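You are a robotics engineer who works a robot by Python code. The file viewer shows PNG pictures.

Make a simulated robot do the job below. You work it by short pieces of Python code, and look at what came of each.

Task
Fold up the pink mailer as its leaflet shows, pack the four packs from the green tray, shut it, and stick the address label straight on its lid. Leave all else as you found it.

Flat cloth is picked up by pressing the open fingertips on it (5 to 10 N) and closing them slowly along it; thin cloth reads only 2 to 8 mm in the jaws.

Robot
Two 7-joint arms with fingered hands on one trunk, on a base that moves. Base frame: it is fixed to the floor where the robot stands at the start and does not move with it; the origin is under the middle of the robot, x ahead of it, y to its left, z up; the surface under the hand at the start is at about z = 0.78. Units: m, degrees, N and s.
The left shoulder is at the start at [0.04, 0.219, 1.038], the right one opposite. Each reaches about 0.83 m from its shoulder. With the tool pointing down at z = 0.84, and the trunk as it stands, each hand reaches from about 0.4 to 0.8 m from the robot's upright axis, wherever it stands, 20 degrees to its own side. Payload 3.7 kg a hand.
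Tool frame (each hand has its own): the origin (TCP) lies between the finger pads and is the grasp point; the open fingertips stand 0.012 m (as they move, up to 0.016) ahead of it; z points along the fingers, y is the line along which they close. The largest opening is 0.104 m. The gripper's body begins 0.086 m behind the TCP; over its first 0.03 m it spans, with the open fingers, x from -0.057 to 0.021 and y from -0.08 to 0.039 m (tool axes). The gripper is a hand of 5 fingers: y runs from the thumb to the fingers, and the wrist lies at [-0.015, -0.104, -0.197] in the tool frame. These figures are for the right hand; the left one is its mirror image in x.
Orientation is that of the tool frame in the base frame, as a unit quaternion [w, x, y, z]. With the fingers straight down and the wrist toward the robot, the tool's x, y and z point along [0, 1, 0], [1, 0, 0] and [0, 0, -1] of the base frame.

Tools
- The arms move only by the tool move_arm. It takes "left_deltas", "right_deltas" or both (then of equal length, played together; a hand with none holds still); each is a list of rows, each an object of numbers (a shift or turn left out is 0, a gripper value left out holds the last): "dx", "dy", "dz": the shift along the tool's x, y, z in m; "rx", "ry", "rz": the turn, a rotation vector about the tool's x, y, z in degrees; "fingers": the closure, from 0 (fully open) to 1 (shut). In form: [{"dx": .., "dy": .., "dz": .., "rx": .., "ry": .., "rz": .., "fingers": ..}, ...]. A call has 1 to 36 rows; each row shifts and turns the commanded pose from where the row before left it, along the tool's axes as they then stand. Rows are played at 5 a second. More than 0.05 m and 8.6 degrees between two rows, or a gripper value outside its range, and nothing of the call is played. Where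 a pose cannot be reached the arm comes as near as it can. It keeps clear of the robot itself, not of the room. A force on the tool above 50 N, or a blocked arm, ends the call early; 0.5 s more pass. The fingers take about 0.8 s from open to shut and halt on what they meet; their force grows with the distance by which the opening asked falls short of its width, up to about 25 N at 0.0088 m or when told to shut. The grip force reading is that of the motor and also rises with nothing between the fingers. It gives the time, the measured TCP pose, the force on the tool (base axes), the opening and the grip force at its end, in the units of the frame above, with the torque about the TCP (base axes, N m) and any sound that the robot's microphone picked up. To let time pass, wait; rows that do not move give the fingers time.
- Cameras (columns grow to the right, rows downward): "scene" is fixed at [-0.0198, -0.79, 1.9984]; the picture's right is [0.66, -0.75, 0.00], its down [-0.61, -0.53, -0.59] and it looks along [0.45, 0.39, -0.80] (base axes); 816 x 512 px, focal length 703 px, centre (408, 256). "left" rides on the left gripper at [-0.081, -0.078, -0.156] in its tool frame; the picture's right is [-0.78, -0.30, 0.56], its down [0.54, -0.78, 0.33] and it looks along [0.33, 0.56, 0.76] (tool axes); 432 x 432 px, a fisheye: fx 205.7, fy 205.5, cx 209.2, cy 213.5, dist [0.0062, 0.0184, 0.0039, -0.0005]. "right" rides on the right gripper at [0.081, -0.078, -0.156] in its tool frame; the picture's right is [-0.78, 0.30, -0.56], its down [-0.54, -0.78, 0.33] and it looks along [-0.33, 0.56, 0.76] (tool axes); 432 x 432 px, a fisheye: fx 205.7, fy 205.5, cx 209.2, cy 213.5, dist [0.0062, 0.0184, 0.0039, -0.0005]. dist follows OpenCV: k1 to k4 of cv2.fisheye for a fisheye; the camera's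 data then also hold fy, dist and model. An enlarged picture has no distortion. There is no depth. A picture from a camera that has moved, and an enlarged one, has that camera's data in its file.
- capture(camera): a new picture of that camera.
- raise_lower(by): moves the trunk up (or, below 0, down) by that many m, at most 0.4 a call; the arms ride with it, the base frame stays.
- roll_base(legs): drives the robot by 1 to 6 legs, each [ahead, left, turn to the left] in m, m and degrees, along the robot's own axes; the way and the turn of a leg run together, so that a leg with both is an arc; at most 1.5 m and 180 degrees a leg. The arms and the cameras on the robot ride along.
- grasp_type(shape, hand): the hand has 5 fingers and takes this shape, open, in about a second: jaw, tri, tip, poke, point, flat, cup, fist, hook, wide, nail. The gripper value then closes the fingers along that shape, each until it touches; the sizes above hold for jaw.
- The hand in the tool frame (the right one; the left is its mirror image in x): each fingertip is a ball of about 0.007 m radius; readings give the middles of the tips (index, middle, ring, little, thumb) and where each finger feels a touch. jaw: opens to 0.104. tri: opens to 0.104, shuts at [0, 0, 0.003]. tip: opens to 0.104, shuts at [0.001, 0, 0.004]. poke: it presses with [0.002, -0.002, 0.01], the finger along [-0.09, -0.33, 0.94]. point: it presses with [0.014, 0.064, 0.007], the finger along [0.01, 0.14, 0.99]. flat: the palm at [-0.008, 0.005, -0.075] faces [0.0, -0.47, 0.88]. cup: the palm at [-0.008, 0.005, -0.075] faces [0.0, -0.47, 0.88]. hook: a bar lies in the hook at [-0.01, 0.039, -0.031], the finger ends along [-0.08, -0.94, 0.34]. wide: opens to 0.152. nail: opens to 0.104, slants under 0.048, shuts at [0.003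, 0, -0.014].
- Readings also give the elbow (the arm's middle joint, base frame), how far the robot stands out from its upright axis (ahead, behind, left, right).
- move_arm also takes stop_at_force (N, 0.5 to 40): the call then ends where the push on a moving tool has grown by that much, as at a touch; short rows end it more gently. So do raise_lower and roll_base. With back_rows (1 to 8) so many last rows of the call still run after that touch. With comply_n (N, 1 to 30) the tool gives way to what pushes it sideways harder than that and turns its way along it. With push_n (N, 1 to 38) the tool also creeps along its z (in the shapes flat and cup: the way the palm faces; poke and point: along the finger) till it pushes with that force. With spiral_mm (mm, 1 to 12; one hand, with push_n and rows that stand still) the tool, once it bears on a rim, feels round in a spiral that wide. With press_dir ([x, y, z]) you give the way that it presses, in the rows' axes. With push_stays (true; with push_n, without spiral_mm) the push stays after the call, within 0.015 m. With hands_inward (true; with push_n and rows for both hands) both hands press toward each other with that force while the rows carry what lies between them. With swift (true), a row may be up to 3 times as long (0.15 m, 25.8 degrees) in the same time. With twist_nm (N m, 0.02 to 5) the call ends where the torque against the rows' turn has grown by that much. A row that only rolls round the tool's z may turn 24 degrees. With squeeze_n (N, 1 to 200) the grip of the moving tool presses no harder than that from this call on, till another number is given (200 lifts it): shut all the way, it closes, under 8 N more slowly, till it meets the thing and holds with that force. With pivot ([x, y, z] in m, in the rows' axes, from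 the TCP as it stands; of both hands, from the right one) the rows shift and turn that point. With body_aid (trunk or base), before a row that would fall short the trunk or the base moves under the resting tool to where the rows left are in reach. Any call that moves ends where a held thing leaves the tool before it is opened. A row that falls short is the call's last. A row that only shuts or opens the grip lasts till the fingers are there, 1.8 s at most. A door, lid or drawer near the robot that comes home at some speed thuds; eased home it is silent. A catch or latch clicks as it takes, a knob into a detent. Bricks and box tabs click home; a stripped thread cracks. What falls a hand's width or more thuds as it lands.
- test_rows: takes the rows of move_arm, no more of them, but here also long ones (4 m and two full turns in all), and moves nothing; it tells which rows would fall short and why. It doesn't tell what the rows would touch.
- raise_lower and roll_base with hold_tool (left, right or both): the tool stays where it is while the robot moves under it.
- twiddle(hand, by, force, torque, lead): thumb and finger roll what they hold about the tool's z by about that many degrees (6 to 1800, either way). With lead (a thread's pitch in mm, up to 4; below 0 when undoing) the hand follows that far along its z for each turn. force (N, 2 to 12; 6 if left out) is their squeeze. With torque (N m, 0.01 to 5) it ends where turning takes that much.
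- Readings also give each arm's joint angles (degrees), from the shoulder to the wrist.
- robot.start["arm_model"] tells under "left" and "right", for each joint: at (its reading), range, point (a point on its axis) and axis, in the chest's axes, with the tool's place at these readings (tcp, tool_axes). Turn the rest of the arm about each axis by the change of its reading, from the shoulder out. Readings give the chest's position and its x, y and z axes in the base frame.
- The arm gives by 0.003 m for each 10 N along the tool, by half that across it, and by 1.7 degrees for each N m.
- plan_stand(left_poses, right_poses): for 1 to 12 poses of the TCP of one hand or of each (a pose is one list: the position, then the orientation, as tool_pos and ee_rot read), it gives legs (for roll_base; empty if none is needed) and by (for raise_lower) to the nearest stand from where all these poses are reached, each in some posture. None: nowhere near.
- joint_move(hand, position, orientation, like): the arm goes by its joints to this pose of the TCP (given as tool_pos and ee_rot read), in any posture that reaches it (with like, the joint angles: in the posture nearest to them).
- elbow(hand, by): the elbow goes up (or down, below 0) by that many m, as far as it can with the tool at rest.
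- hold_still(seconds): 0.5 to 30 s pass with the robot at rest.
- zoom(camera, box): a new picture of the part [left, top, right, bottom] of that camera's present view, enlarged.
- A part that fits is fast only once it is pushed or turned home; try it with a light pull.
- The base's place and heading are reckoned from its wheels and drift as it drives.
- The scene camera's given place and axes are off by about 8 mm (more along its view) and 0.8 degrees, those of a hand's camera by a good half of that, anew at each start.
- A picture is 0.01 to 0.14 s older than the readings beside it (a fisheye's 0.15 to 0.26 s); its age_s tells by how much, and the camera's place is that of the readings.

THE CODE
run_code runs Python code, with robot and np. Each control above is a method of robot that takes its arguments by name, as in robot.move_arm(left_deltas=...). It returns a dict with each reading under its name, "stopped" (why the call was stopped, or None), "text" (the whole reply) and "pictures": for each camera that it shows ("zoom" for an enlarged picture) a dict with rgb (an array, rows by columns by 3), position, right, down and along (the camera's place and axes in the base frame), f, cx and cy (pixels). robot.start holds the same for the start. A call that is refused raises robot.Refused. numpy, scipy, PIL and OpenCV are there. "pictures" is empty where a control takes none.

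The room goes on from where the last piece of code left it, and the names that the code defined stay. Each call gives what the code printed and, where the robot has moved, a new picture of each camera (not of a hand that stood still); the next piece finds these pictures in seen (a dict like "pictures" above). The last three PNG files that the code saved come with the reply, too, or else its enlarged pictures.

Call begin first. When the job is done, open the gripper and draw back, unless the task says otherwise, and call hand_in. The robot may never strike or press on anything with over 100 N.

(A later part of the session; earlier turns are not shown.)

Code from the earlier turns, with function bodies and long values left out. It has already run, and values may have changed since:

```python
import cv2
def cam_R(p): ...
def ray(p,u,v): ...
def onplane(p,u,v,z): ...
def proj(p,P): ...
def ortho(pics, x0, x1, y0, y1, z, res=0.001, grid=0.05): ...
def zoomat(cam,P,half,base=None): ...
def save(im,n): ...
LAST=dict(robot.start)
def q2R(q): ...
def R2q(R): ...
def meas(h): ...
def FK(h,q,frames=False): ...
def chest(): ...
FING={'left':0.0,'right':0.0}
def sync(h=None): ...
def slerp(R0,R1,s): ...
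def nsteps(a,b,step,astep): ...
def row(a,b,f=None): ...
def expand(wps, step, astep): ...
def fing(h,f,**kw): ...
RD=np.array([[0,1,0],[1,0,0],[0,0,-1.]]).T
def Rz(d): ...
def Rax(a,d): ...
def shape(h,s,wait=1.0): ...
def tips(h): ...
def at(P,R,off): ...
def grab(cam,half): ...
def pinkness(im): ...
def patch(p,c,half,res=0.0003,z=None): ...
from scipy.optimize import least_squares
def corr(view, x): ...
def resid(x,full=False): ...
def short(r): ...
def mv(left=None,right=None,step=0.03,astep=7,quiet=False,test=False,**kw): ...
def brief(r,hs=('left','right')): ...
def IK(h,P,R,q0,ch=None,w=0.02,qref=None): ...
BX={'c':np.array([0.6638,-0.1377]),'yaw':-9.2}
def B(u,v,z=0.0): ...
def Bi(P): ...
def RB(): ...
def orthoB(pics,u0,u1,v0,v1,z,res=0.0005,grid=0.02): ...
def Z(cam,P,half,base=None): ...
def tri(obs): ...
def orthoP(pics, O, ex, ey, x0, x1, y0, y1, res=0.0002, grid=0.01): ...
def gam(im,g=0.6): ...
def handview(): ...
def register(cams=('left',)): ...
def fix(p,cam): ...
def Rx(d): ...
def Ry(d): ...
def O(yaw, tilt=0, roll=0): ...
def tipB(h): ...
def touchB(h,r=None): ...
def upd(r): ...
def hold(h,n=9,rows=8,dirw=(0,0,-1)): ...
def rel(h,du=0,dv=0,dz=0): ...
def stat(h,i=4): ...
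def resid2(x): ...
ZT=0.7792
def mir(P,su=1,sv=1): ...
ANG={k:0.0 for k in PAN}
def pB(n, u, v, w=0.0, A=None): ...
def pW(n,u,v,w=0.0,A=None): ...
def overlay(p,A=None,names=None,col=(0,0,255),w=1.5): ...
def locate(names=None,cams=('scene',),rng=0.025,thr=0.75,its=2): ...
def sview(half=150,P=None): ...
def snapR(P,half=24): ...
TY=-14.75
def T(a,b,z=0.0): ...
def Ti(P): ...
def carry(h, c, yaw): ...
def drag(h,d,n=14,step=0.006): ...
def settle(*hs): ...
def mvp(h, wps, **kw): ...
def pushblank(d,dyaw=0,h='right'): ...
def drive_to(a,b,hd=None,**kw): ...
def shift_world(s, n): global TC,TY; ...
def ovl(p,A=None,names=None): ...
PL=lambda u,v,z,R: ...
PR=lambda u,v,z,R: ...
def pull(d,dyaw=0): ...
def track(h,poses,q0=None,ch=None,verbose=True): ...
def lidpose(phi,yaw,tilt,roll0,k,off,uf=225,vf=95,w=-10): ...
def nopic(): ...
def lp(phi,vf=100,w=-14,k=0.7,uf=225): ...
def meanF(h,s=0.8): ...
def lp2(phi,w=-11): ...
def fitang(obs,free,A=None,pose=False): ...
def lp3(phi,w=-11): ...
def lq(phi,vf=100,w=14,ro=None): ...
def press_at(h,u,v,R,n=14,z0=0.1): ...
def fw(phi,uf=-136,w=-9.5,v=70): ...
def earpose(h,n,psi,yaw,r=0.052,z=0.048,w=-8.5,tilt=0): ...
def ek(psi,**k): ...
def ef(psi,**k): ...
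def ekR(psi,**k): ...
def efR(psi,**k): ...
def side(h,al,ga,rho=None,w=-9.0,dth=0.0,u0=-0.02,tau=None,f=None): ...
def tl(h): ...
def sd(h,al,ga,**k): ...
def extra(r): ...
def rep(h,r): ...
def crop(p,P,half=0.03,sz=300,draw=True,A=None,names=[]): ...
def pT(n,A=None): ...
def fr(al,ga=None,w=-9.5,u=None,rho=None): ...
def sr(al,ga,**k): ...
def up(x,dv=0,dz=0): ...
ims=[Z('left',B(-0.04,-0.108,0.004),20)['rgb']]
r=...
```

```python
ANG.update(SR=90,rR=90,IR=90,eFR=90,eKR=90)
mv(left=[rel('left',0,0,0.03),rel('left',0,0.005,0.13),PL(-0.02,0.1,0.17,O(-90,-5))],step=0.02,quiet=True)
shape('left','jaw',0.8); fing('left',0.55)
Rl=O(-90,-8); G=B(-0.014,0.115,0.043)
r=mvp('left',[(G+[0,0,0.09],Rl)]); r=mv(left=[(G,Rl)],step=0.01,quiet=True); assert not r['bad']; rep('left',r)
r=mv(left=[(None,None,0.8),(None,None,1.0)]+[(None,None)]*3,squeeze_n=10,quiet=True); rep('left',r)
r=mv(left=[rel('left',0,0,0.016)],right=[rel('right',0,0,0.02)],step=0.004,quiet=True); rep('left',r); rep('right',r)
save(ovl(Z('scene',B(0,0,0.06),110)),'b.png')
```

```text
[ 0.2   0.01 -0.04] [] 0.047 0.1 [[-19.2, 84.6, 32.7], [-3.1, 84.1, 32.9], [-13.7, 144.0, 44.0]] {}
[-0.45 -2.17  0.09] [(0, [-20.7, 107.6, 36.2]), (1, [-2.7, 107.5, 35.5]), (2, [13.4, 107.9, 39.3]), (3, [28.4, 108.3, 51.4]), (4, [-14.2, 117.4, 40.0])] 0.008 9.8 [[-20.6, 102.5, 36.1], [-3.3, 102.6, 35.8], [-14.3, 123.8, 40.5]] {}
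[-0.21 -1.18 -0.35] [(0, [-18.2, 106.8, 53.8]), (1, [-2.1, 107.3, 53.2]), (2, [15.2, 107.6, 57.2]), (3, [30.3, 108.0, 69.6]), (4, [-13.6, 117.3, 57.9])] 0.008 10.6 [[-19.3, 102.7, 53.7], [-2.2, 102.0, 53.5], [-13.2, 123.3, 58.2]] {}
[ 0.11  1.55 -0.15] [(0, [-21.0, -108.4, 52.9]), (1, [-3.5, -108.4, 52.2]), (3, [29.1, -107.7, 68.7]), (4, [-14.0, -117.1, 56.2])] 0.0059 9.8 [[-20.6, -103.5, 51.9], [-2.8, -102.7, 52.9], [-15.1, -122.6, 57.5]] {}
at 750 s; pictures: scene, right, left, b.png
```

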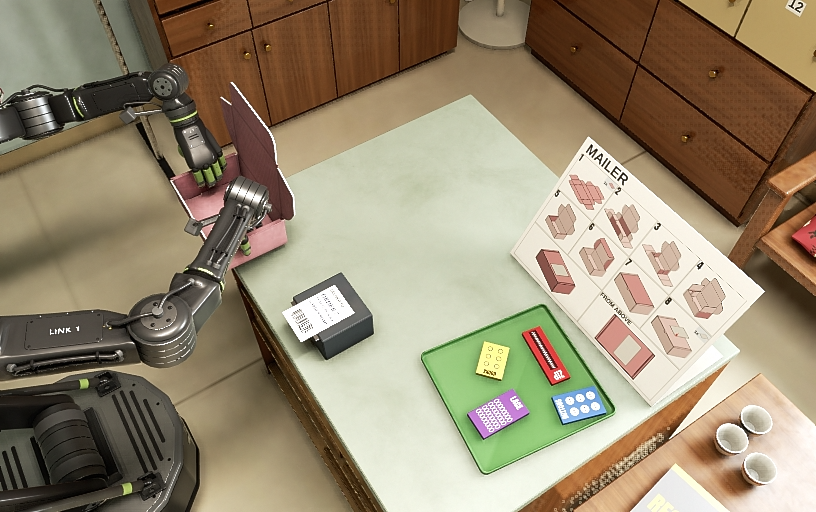

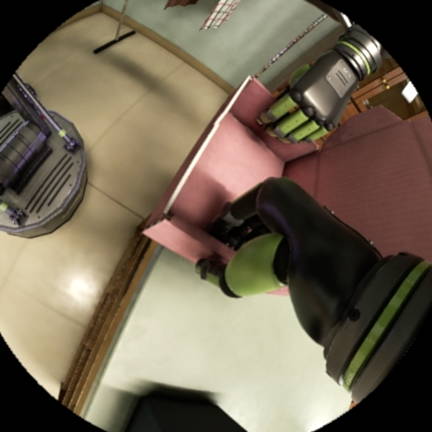

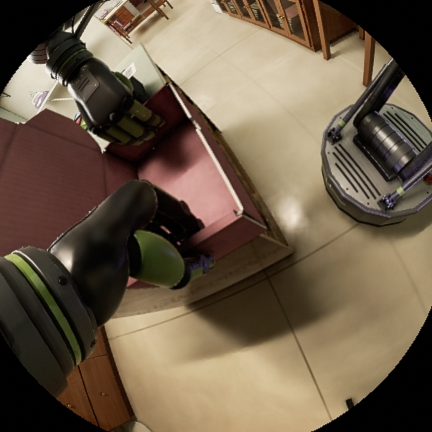

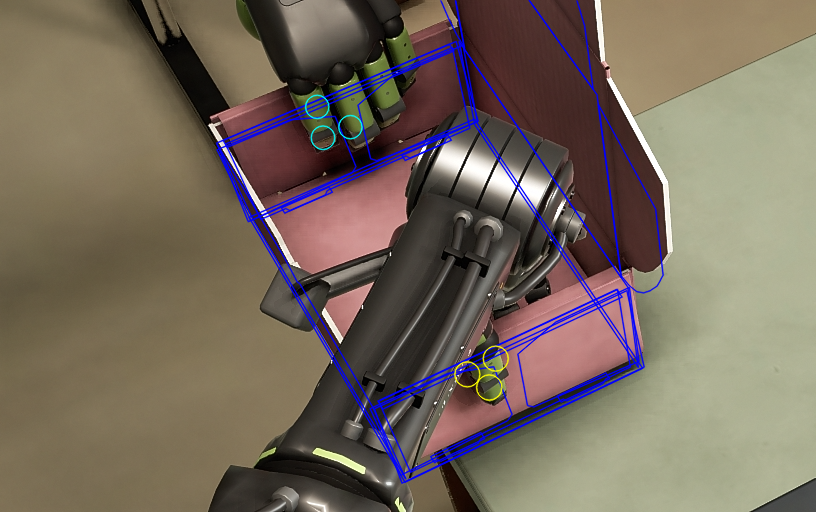

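```python
settle('left','right')
mid0=(meas('left')[0]+meas('right')[0])/2; d0=meas('left')[0]-meas('right')[0]; rel0=Bi(mid0)
drive_to(-0.285,0.098); print(LAST['left_finger_gap'],LAST['right_finger_gap'])
drive_to(-0.285,0.33); settle('left','right')
mid1=(meas('left')[0]+meas('right')[0])/2; d1=meas('left')[0]-meas('right')[0]
BX['yaw']+=np.degrees(np.arctan2(d1[1],d1[0])-np.arctan2(d0[1],d0[0])); BX['c']=(mid1-RB()@rel0)[:2]; print(Ti(BX['c']),BX['yaw']-TY)
r=mv(left=[rel('left',0,0,-0.024)],right=[rel('right',0,0,-0.024)],step=0.002,stop_at_force=3,quiet=True); rep('left',r); rep('right',r)
r=mv(left=[(None,None,0.8),(None,None,0.6)],right=[(None,None,0.8),(None,None,0.6)],squeeze_n=200,quiet=True)
mv(left=[rel('left',0,0.004,0.09),(B(-0.1,0.2,0.17),O(-40,0))],right=[rel('right',0,-0.004,0.09),(B(-0.12,-0.22,0.17),O(40,0))],step=0.015,quiet=True); settle('left','right')
pS1=Z('scene',B(0,-0.07,0.04),68); pS2=Z('scene',B(0,0.07,0.04),68)
save(np.hstack([ovl(pS1),ovl(pS2)]),'b.png')
```

```text
base [0.1174, 0.1911, -14.9] [-0.287  0.093] None
0.0089 0.0065
base [0.0608, -0.0354, -14.8] [-0.286  0.326] None
[0.27307204 0.2965343 ] -0.595182907140158
t=758.8 stop=stopped in row 11 (left hand): the force on the tool changed by as much as was asked; the commanded pose now l
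 l p=[0.6254, -0.0345, 0.8197] err=[-0.6, 0.0, 6.1] 0.2d F=[-0.5, -1.8, 1.0] gap=0.006 grip=9.7 q=[61, 27, -50, 70, 81, -88, -58]
 r p=[0.5659, -0.2507, 0.821] err=[-0.8, -0.9, 7.9] 0.0d F=[-0.1, 1.6, 0.7] gap=0.0062 grip=9.6 q=[80, 25, -88, 69, 103, -67, -51]
  left_touch: [[-0.0059, 0.0049, 0.0045], [0.0106, 0.0057, 0.0055], [0.0273, 0.0041, -0.0001], [0.0433, 0.0017, -0.012], [0.0001, -0.0054, 0.0023]]
  right_touch: [[0.0057, 0.0047, 0.0054], [-0.0107, 0.0045, 0.0038], [-0.0276, 0.0036, 0.0014], [-0.0425, 0.0017, -0.0106], [0.0002, -0.0056, 0.0029]]
[ 0.16 -1.    1.1 ] [(0, [-19.3, 107.3, 36.1]), (1, [-2.1, 107.8, 35.1]), (2, [13.8, 107.2, 38.3]), (4, [-13.6, 117.1, 39.9])] 0.0062 9.8 [[-19.2, 102.1, 35.4], [-2.5, 102.3, 35.3], [-13.1, 122.5, 39.1]] {}
[-0.5   2.01  0.05] [(0, [-21.0, -108.8, 36.3]), (1, [-3.6, -110.1, 37.6]), (2, [12.7, -109.3, 40.4]), (3, [27.2, -109.0, 52.9]), (4, [-15.2, -119.2, 40.8])] 0.0062 10.0 [[-21.0, -104.6, 37.1], [-2.8, -103.6, 37.5], [-15.4, -123.9, 41.1]] {}
at 767 s; pictures: scene, right, left, b.png
```

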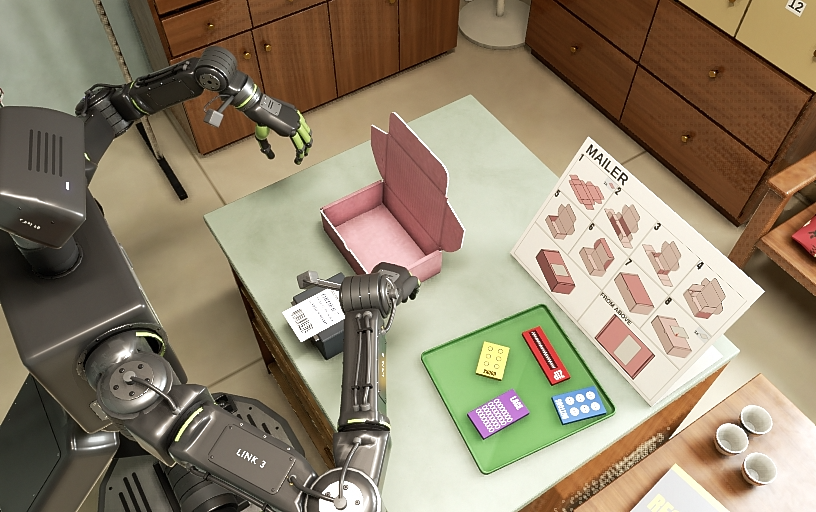

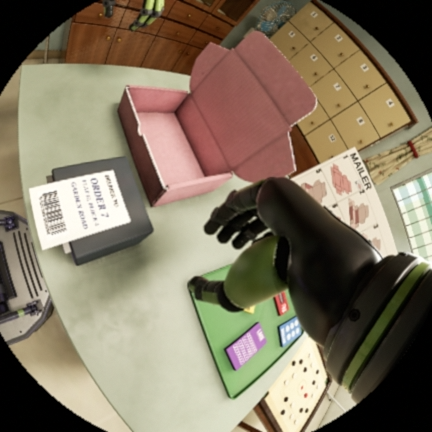

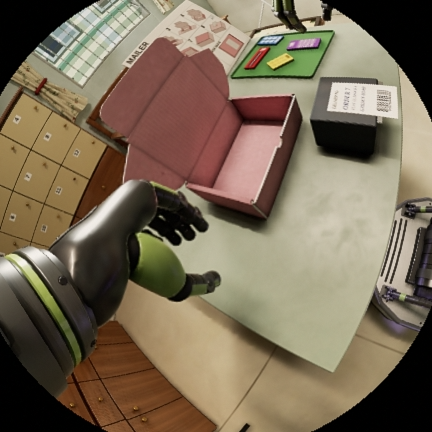

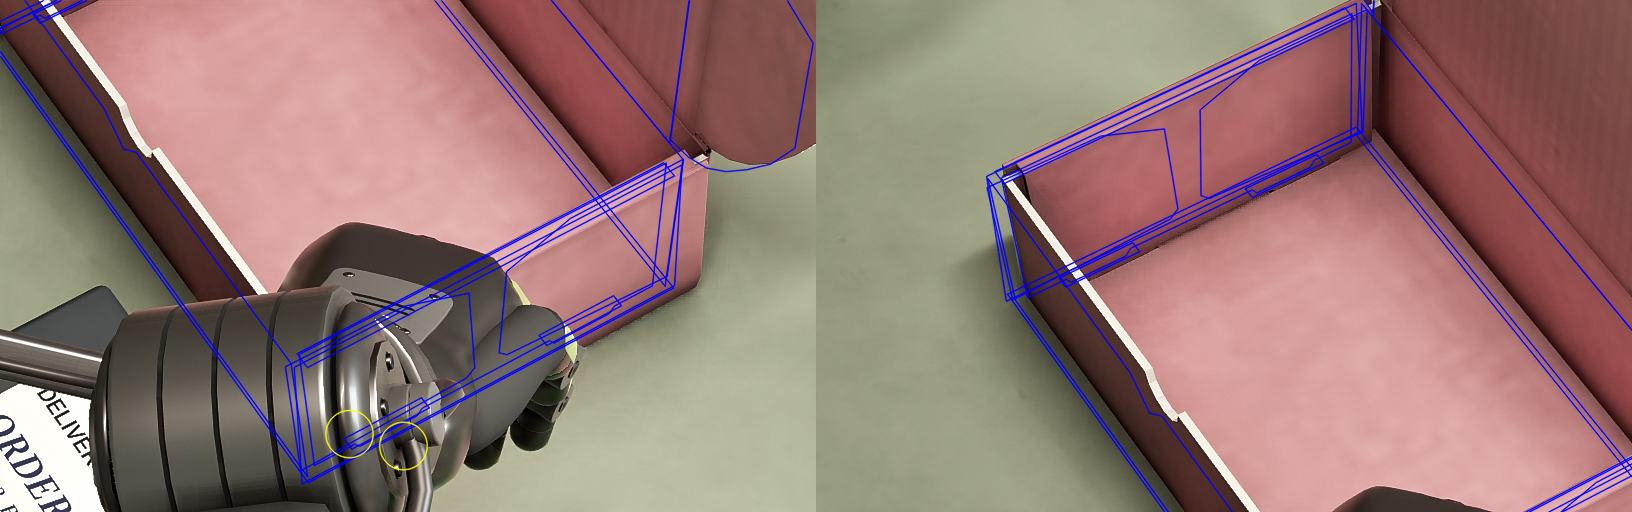

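```python
mv(left=[(T(0.08,0.06,0.2),O(-20,0))],right=[(T(0.10,0.56,0.2),O(10,0))],quiet=True)
drive_to(-0.28,0.53)
r=mv(right=[(None,None,0.0)],left=[(None,None,0.0)],quiet=True)
PK={'yellow':T(0.31,0.65),'red':T(0.404,0.697),'blue':T(0.386,0.813),'purple':T(0.251,0.741)}
PV=[]
for P,yw in((T(0.33,0.90,0.17),25),(T(0.22,0.86,0.16),-10)):
    mv(right=[(P,O(yw,0))],quiet=True); settle('right'); b=robot.capture(camera='right')['pictures']['right']
    PV.append({k:Z('right',p+[0,0,0.015],42,b) for k,p in PK.items()})
mv(right=[(T(0.02,0.93,0.22),O(0,0))],quiet=True); settle('right')
PV.append({k:Z('scene',p+[0,0,0.015],68) for k,p in PK.items()})
save(np.vstack([np.hstack([v[k]['rgb'] for k in PK]) for v in PV[:2]]),'a.png')
save(np.hstack([PV[2][k]['rgb'][40:472,192:624] for k in PK]),'b.png')
```

```text
base [0.0177, -0.2328, -15.2] [-0.279  0.528] None
at 780 s; pictures: scene, right, left, a.png, b.png
```

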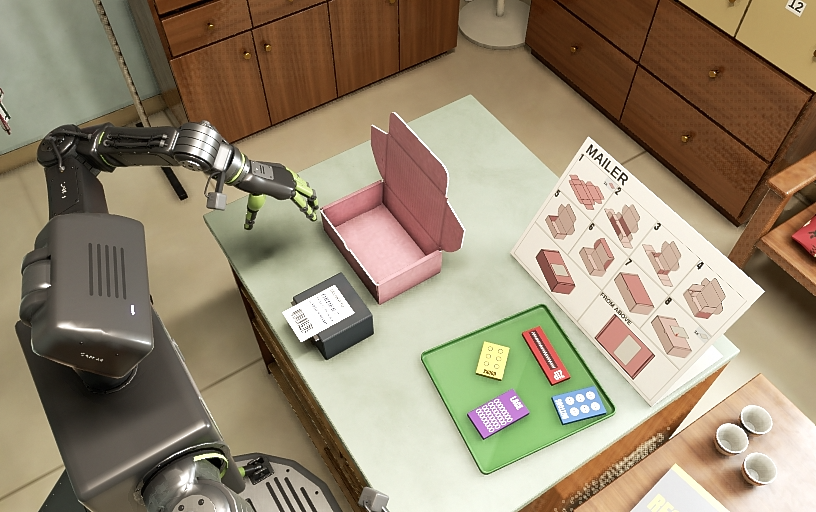

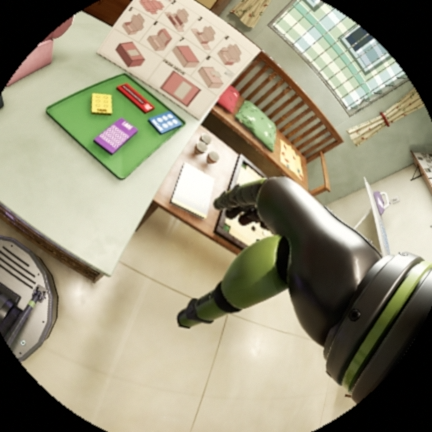

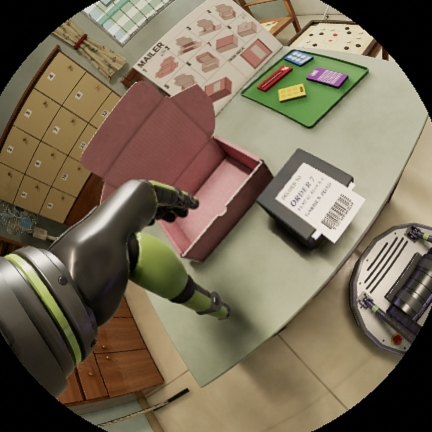

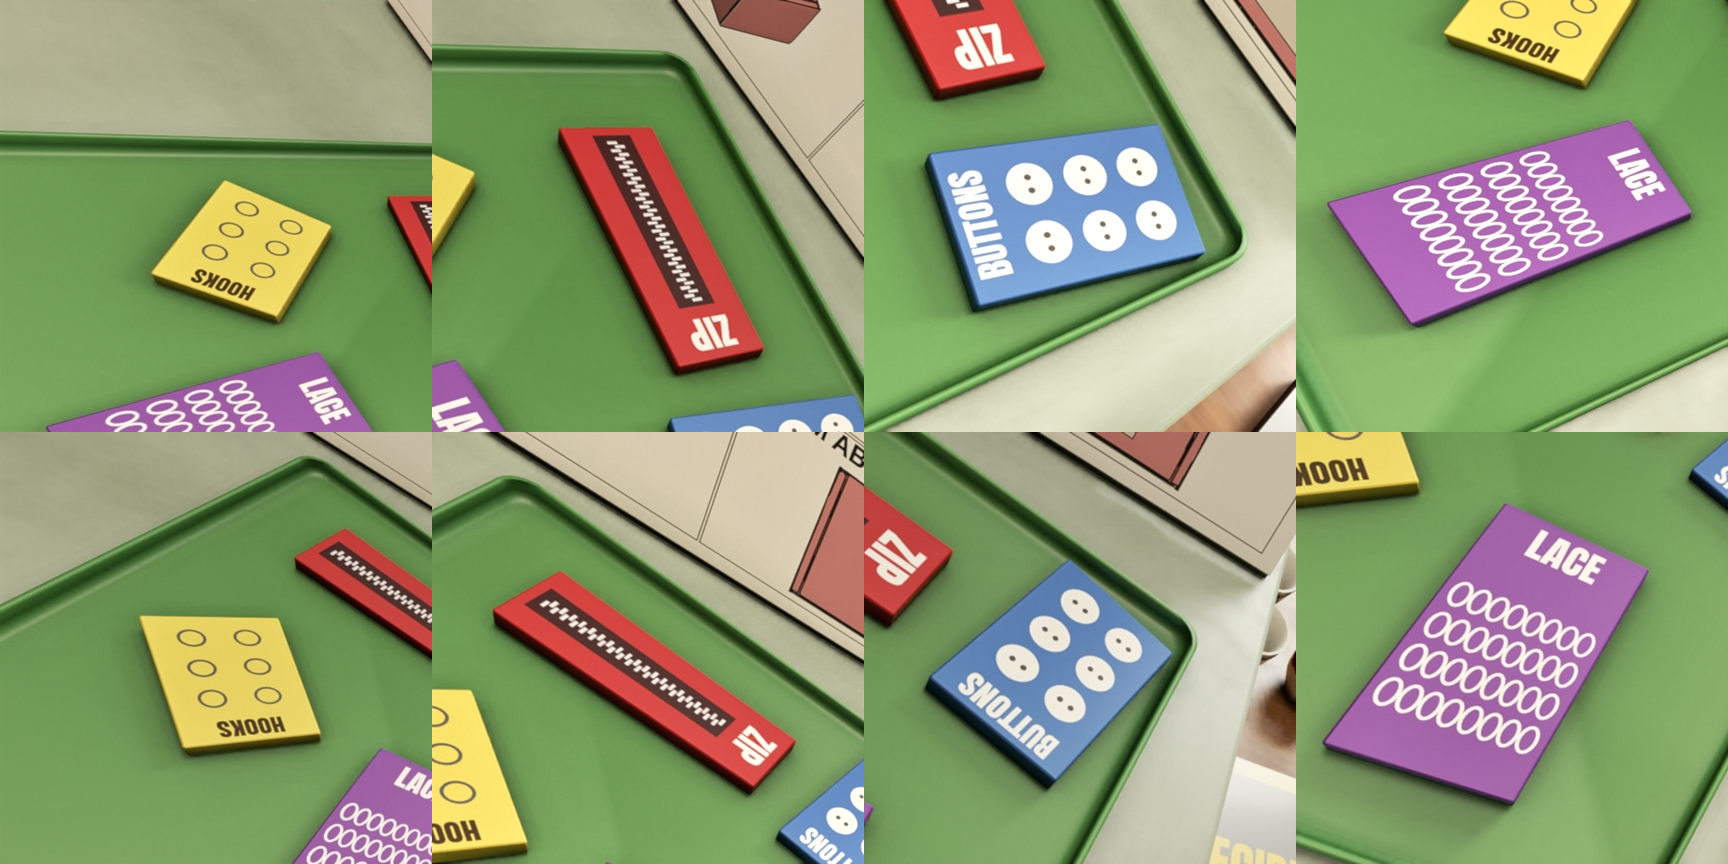

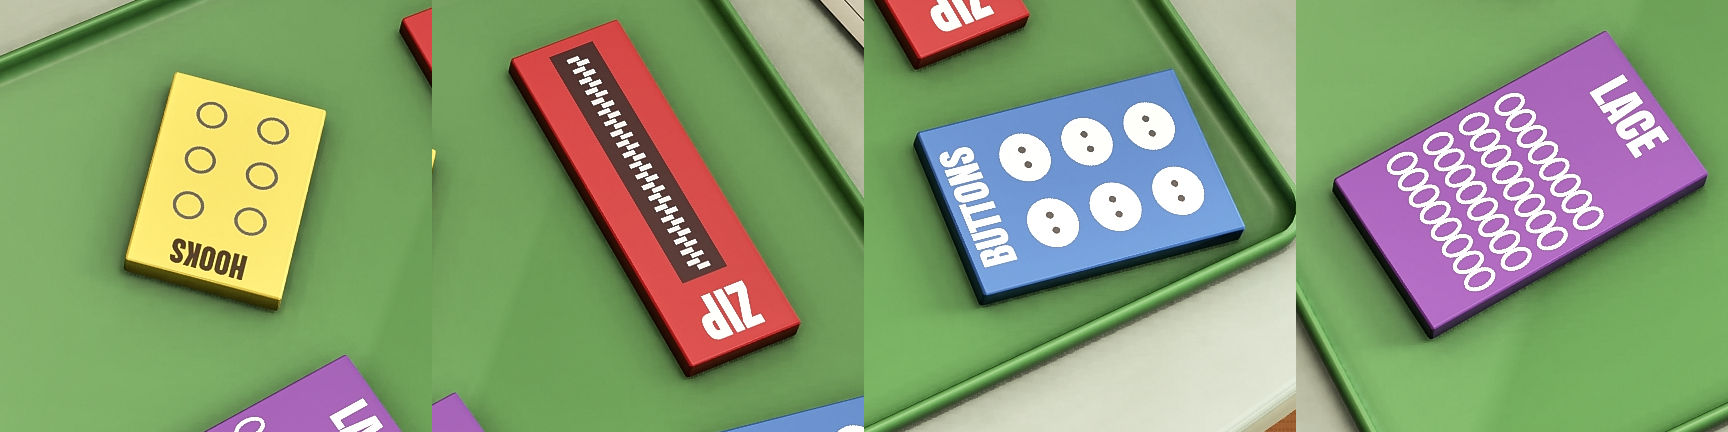

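```python
C1={'yellow':[(225,180),(331,226),(277,316),(152,271)],'red':[(128,129),(220,127),(330,349),(244,367)],'blue':[(66,154),(294,125),(340,252),(115,304)],'purple':[(32,202),(334,121),(396,213),(121,323)]}
C2={'yellow':[(140,183),(278,186),(320,302),(185,315)],'red':[(62,177),(127,140),(364,310),(318,349)],'blue':[(66,246),(207,129),(308,221),(189,343)],'purple':[(29,311),(211,72),(352,138),(217,370)]}
C3={'yellow':[(177,72),(326,111),(281,298),(126,259)],'red':[(80,58),(185,19),(368,324),(260,364)],'blue':[(55,133),(309,69),(381,227),(121,292)],'purple':[(38,178),(310,31),(411,175),(138,328)]}
PC={}; SA=[];SB=[]
for k in PK:
    P=np.array([tri([(PV[0][k],*C1[k][i]),(PV[1][k],*C2[k][i])])[0] for i in range(4)]); z=P[:,2].mean()
    S=np.array([onplane(PV[2][k],C3[k][i][0]+192,C3[k][i][1]+40,z) for i in range(4)])
    PC[k]=P; SA+=list(S[:,:2]); SB+=list(P[:,:2])
    print(k,'z',np.round((P[:,2]-ZT)*1000,1),'sides',np.round(np.linalg.norm(P-np.roll(P,-1,0),axis=1)*1000,1),np.round(np.linalg.norm(S-np.roll(S,-1,0),axis=1)*1000,1),'diff',np.round((P-S).mean(0)*1000,1))
SA=np.array(SA);SB=np.array(SB); c=SA.mean(0)
sol=least_squares(lambda x:(((SA-c)@Rz(x[2])[:2,:2].T+c+x[:2]-SB)*1000).ravel(),[0,0,0],x_scale=[.001,.001,.3]); print(sol.x,np.abs(sol.fun).max())
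# label corners: left camera against scene
b=robot.capture(camera='left')['pictures']['left']; LP=T(0.075,0.405,0.075)
lL=Z('left',LP,45,b); lS=Z('scene',LP,68)
save(np.hstack([np.vstack([lL['rgb'],np.zeros((80,432,3),np.uint8)]),lS['rgb']]),'a.png')
```

```text
yellow z [ 8.9  8.3  7.1 10.1] sides [50.1 70.5 49.7 71.2] [49.3 69.2 49.7 70.2] diff [-6.8  5.8  0. ]
red z [8.2 5.3 8.9 8.9] sides [ 41.4 124.8  38.9 120.5] [ 39.3 120.6  38.5 119.8] diff [-6.6  5.   0. ]
blue z [6.9 9.3 8.5 7.8] sides [84.6 54.2 84.5 54.3] [84.7 54.3 84.6 53.6] diff [-8.2  3.7  0. ]
purple z [10.1  7.9  7.1  5. ] sides [100.9  54.8 100.5  54.5] [99.9 54.6 99.1 54.9] diff [-8.5  4.8 -0. ]
[-0.00752704  0.00482645 -0.35539592] 3.6791166449158252
at 780 s; pictures: a.png
```

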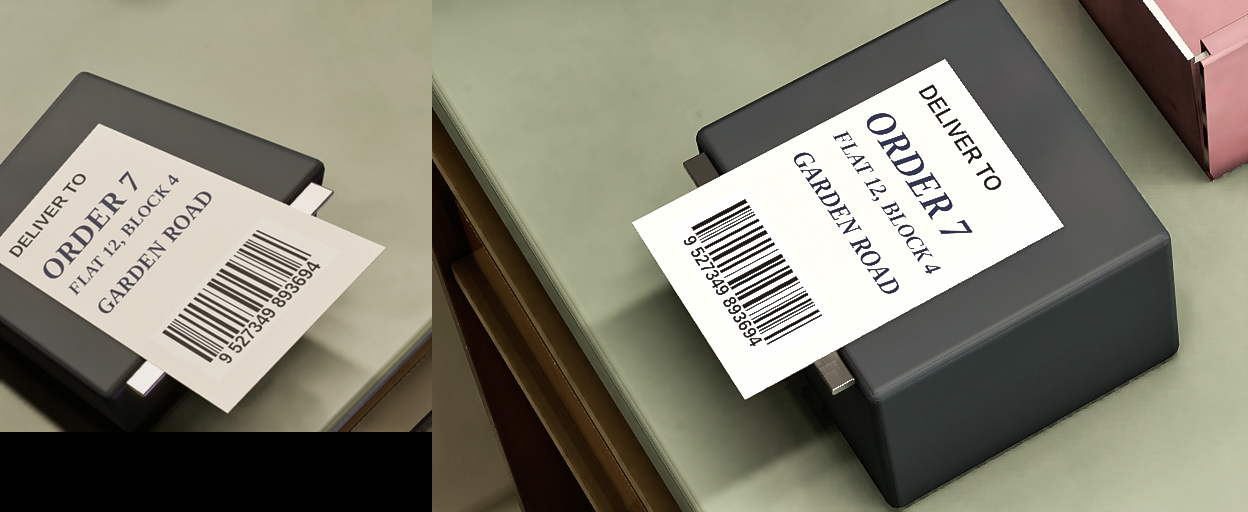

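```python
ZL=0.8548
LS=np.array([onplane(lS,*uv,ZL) for uv in((514,59),(632,227),(314,399),(200,223))]); print(np.linalg.norm(LS-np.roll(LS,-1,0),axis=1),[np.round(Ti(p),4) for p in LS])
LLs=np.array([onplane(lL,*uv,ZL) for uv in((99,124),(385,247),(228,413))]); print(np.round((LLs-LS[1:])*1000,1))
d=np.array([-0.007,0.004]); cc=np.array([0.5,-0.4]); bx=(BX['c'].copy(),BX['yaw'])
shift_world((cc,0),(cc+d,-0.1)); BX['c'],BX['yaw']=bx
# packs from the scene camera, top at 10 mm
PKS={}
for k in PK:
    p=Z('scene',PC[k].mean(0),68); 
    p0=dict(PV[2][k]); G=Rz(-0.1); p0['position']=G@(p0['position']-[*cc,0])+[*(cc+d),0]; p0['right'],p0['down'],p0['along']=[G@p0[a] for a in('right','down','along')]
    S=np.array([onplane(p0,C3[k][i][0]+192,C3[k][i][1]+40,ZT+0.010) for i in range(4)])
    e1=(S[1]-S[0]+S[2]-S[3])/2; e2=(S[3]-S[0]+S[2]-S[1])/2
    if np.linalg.norm(e1)>np.linalg.norm(e2): e1,e2=e2,e1
    ang=np.degrees(np.arctan2(e2[1],e2[0]))+90; ang=(ang+70)%180-70
    PKS[k]=dict(c=S.mean(0),w=np.linalg.norm(e1),l=np.linalg.norm(e2),ang=ang,S=S); print(k,np.round(S.mean(0),4),np.round(Ti(S.mean(0)),3),round(PKS[k]['w'],4),round(PKS[k]['l'],4),round(ang,1))
shape('right','tri',1.0); print(LAST['right_fingertips'])
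for f in (0.25,0.45,0.6):
    r=fing('right',f); upd(robot.hold_still(seconds=0.5)); print(f,LAST['right_finger_gap'],LAST['right_fingertips'])
nopic()
```

```text
[0.07636364 0.11398322 0.07615486 0.11471076] [array([0.1339, 0.3686]), array([0.1334, 0.4449]), array([0.0195, 0.4447]), array([0.0192, 0.3686])]
[[-3.8  5.3  0. ]
 [-2.7  5.9  0. ]
 [-2.3  5.3  0. ]]
yellow [ 0.5605 -0.4892  0.7892] [0.319 0.643] 0.0495 0.0696 -64.5
red [ 0.6391 -0.5567  0.7892] [0.412 0.689] 0.0389 0.12 -25.3
blue [ 0.5956 -0.6628  0.7892] [0.396 0.803] 0.0539 0.0846 56.9
purple [ 0.4825 -0.5635  0.7892] [0.262 0.735] 0.0546 0.0993 71.6
[[0.0078, 0.0593, 0.0035], [-0.0083, 0.0597, 0.0034], [-0.0247, -0.007, -0.0551], [-0.0364, -0.0088, -0.062], [0.0, -0.0602, 0.0018]]
0.25 0.0767 [[0.0091, 0.045, 0.0044], [-0.0094, 0.0452, 0.0037], [-0.0247, -0.007, -0.0551], [-0.0364, -0.0088, -0.062], [-0.0003, -0.0484, 0.0024]]
0.45 0.0574 [[0.0096, 0.0356, 0.0033], [-0.0089, 0.036, 0.0042], [-0.0247, -0.007, -0.0551], [-0.036, -0.0077, -0.0631], [0.0002, -0.0365, 0.0026]]
0.6 0.0424 [[0.0075, 0.0275, 0.0036], [-0.0093, 0.028, 0.0034], [-0.0247, -0.007, -0.0551], [-0.036, -0.0068, -0.0608], [0.0, -0.0289, 0.0031]]
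at 786 s; pictures: scene, right
```

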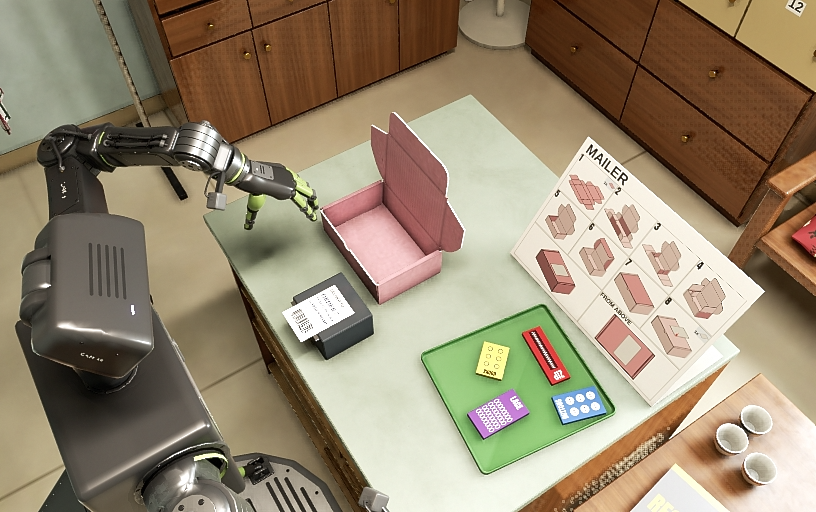

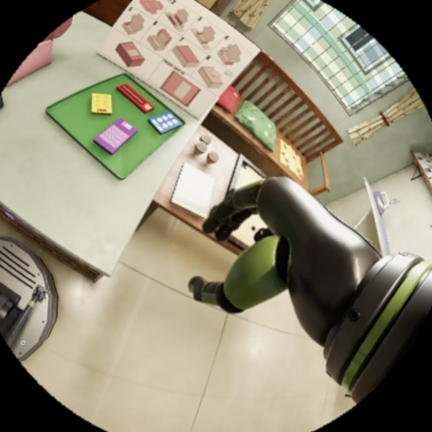

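```python
def packov(p,k):
    im=ovl(p,None,[]); q=proj(p,PKS[k]['S'])-0.5; cv2.polylines(im,[np.round(q*8).astype(np.int32)],True,(0,0,255),1,cv2.LINE_AA,3); return im
def over(k,extra=0.022,along=0.0):
    pk=PKS[k]; R=Rz(pk['ang'])@RD@Rx(-1); f=(0.1025-pk['w']-extra)/0.1
    P=pk['c']+R[:,0]*along; P[2]=ZT+0.035
    r=mvp('right',[(P+[0,0,0.09],R,f),(P,R,f)],step=0.025); print(LAST['right_joint angles'],np.round(LAST['right_elbow'],3)); return r
r=upd(robot.raise_lower(by=-0.04)); settle('left','right')
mv(right=[(T(0.2,0.8,0.16),O(40,0))],quiet=True)
r=over('purple')
save(np.hstack([packov(Z('right',PKS['purple']['c'],75),'purple'),packov(Z('scene',PKS['purple']['c'],68),'purple')[40:472]]),'a.png')
```

```text
[75.0, 43.9, -76.9, 72.6, 113.1, -70.9, -65.4] [ 0.174 -0.715  1.019]
at 794 s; pictures: scene, right, left, a.png
```

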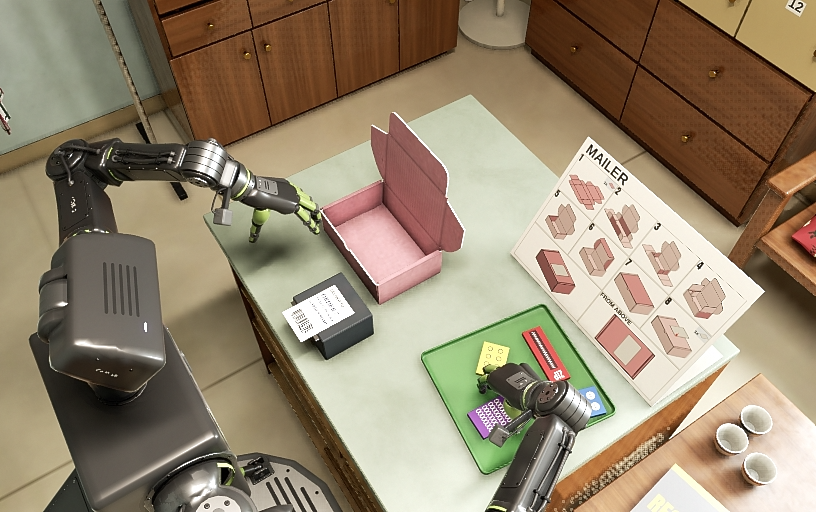

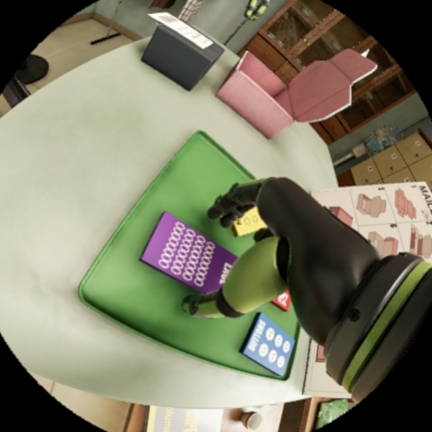

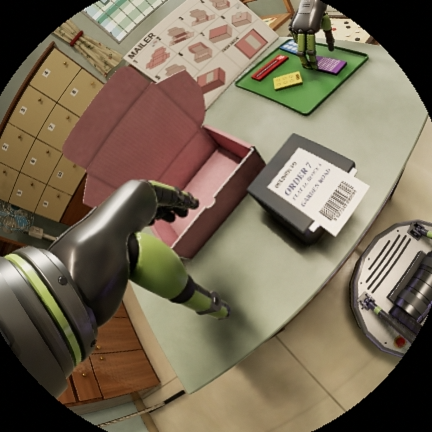

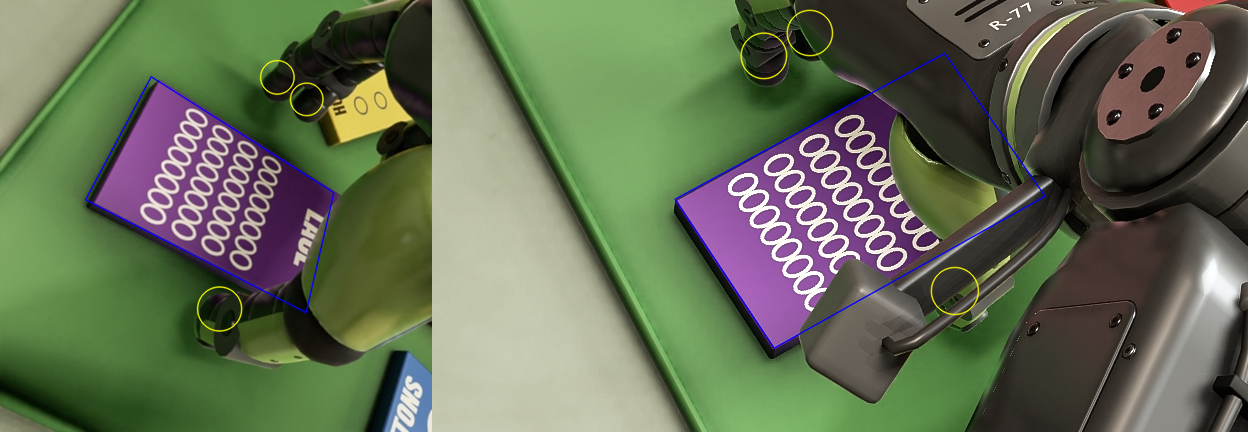

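```python
mv(left=[(T(0.02,0.10,0.2),O(-10,0))],quiet=True)
def grasp():
    r=mv(right=[rel('right',0,0,-0.012)],step=0.004,quiet=True)
    r=mv(right=[rel('right',0,0,-0.02)],step=0.001,stop_at_force=2,quiet=True); print('touch',np.round((tips('right')[[0,1,4],2]-ZT)*1000,1),[(j,t[2]) for j,t in tl('right')])
    f0=FING['right']
    r=mv(right=[(None,None,f0+0.1),(None,None,f0+0.2),(None,None,f0+0.3),(None,None,1.0),(None,None),(None,None),(None,None)],squeeze_n=8,quiet=True); print(LAST['right_finger_gap'],LAST['right_grip_force'],[(j,t[2]) for j,t in tl('right')],LAST['right_ft_force'])
    r=mv(right=[rel('right',0,0,0.024)],step=0.006,quiet=True); print(meanF('right'),LAST['right_finger_gap'],LAST['right_grip_force'],LAST.get('right_touch')); return r
r=grasp()
save(np.hstack([Z('right',meas('right')[0],70)['rgb'],Z('left',meas('right')[0],20)['rgb']]),'a.png')
```

```text
t=799.3 stop=stopped in row 10 (right hand): the force on the tool changed by as much as was asked; the commanded pose now 
 r p=[0.4817, -0.5642, 0.7959] err=[-0.8, -0.7, 13.7] 0.2d F=[-0.6, 0.3, 0.5] gap=0.0764 grip=0.0 q=[75, 44, -79, 72, 114, -69, -67]
touch [13.2 12.8 12.8] []
0.0498 8.4 [(0, 13.3), (1, 13.7), (4, 12.2)] [0.5, 0.1, 2.4]
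[-0.02 -0.16 -0.17] 0.0497 8.1 [[0.008, 0.0277, 0.0035], [-0.0079, 0.0282, 0.0042], None, None, [-0.0006, -0.0271, 0.0031]]
at 804 s; pictures: scene, right, left, a.png
```

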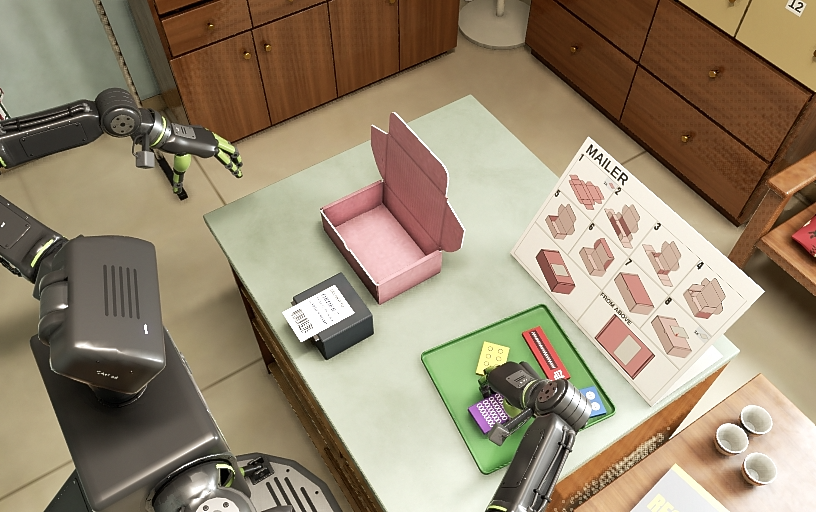

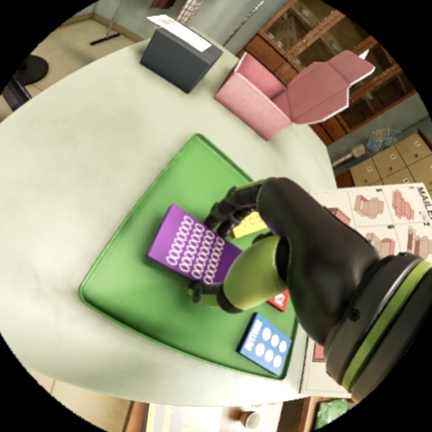

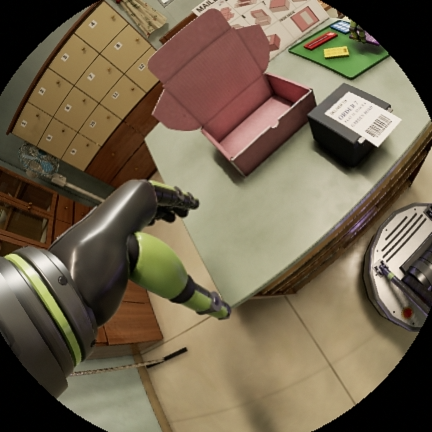

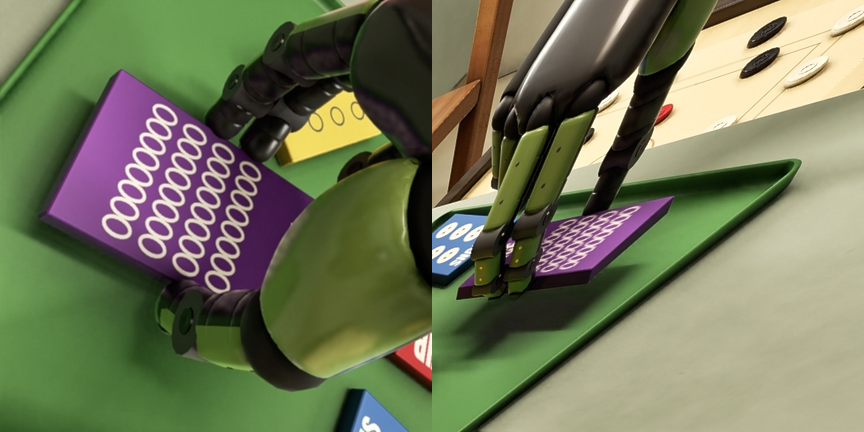

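```python
import inspect
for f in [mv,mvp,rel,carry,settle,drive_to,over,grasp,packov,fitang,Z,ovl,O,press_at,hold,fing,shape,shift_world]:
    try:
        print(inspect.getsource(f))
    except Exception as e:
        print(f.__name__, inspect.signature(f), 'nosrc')
print(BX, ANG, PKS)
print(stat())
```

```text
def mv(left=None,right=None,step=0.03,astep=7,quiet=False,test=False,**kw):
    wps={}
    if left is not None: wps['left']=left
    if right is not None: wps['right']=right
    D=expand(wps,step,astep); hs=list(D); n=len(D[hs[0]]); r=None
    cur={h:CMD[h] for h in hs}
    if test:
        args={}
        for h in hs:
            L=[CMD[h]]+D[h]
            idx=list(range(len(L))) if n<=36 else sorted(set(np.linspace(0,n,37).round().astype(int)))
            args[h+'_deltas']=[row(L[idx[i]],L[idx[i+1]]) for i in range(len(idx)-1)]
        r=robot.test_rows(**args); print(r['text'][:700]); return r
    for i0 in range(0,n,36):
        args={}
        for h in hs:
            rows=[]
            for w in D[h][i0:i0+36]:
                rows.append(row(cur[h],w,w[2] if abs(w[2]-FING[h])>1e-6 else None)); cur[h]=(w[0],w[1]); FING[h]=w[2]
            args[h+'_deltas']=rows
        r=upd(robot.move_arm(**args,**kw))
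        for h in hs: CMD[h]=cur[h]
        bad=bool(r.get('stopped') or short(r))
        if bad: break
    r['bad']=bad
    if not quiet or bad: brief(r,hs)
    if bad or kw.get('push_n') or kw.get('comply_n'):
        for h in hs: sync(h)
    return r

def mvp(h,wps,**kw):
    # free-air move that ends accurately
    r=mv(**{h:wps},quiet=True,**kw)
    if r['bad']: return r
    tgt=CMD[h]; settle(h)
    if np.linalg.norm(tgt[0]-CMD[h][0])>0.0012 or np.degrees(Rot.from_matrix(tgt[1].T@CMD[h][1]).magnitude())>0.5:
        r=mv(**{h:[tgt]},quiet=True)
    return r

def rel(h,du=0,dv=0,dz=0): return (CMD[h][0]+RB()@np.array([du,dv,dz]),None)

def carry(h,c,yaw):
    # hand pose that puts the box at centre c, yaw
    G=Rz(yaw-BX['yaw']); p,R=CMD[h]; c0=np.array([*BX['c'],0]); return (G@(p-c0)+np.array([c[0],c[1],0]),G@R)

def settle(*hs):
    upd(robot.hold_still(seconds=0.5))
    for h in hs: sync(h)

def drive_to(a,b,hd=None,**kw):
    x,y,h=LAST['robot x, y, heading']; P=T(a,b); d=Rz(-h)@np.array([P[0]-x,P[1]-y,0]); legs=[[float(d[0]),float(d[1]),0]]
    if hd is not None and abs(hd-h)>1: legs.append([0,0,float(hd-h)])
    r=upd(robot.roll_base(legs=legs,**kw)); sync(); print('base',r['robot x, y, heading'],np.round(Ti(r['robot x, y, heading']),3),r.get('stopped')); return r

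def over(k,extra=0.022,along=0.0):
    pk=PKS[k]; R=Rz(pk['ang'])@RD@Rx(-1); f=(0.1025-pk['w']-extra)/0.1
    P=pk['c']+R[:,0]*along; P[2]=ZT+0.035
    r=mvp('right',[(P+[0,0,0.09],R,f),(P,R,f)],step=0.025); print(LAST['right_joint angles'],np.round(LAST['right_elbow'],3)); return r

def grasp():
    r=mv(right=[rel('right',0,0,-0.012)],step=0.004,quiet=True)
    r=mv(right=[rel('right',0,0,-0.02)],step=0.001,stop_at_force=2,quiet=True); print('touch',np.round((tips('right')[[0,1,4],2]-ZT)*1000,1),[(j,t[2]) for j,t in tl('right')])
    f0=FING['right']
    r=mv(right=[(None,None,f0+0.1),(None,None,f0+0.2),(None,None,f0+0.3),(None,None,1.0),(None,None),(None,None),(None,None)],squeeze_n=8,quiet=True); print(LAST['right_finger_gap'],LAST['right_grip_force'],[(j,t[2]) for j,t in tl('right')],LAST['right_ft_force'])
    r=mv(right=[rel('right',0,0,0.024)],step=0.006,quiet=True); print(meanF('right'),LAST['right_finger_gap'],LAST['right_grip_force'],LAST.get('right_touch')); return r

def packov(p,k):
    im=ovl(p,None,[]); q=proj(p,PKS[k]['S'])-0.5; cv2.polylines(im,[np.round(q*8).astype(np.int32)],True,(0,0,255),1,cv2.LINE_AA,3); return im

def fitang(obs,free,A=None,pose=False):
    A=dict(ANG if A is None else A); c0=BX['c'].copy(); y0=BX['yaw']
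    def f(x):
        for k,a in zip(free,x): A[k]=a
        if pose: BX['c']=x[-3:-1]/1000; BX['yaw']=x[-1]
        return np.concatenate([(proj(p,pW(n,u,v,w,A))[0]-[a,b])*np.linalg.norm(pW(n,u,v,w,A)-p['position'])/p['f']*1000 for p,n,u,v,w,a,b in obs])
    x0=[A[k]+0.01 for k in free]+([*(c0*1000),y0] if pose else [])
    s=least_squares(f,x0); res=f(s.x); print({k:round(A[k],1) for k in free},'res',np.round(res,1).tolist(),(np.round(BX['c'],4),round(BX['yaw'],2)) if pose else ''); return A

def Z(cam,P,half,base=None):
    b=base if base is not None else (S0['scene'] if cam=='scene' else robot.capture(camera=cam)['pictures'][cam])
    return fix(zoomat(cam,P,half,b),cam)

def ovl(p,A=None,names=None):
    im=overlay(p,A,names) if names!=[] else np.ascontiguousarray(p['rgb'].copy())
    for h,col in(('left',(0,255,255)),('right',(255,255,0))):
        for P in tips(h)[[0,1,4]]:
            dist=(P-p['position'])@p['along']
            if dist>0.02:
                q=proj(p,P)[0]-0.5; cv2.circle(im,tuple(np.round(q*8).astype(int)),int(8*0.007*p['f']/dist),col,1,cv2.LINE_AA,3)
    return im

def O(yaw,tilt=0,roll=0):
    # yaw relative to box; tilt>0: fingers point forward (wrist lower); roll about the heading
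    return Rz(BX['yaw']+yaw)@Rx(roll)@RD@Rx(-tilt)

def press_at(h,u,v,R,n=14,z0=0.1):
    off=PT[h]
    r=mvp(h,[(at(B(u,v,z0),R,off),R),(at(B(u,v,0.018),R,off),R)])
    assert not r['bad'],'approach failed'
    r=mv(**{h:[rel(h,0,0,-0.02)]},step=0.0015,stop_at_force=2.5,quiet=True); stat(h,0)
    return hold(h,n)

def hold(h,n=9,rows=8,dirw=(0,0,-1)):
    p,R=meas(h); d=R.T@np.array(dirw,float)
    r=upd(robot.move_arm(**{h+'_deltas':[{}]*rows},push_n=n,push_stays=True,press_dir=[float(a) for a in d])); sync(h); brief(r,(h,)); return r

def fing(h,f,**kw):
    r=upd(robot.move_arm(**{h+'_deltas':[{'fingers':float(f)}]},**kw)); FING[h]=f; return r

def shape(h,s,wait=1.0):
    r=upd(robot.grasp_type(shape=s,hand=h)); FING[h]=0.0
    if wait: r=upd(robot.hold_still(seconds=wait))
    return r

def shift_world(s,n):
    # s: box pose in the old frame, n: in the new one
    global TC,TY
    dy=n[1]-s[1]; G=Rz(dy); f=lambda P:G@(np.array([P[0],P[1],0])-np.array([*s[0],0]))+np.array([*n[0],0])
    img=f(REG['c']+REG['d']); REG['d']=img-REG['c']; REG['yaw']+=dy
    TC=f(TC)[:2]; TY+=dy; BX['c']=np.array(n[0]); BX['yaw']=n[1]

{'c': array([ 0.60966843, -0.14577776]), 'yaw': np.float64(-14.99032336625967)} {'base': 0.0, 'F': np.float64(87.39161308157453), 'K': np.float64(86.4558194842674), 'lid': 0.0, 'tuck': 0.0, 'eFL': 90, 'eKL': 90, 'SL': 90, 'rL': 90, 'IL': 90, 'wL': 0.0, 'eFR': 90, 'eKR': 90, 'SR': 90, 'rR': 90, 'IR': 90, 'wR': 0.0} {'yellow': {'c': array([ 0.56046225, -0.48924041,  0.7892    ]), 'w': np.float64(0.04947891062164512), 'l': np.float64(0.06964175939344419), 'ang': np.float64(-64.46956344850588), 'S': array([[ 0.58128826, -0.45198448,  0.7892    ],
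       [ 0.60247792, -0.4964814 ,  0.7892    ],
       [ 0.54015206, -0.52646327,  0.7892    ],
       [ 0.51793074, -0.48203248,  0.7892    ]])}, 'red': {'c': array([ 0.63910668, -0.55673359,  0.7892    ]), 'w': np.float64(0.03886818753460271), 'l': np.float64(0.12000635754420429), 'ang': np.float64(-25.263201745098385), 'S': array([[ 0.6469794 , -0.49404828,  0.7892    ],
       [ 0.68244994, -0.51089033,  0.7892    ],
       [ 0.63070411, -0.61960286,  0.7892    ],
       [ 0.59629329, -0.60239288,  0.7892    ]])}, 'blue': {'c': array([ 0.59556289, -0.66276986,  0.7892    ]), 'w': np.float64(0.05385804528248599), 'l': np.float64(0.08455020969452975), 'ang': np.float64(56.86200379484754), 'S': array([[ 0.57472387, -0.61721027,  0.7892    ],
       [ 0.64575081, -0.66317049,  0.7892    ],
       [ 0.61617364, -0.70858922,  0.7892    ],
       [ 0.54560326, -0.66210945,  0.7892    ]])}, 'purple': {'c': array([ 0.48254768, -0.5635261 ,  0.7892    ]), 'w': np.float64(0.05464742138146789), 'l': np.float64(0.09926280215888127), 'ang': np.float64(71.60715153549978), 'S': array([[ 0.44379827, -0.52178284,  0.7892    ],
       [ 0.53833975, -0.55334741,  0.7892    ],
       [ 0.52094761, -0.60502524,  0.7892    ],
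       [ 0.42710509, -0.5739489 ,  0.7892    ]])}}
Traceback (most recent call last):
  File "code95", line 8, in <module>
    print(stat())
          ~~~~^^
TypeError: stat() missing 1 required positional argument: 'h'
at 804 s; pictures: none, as the robot has not moved
```

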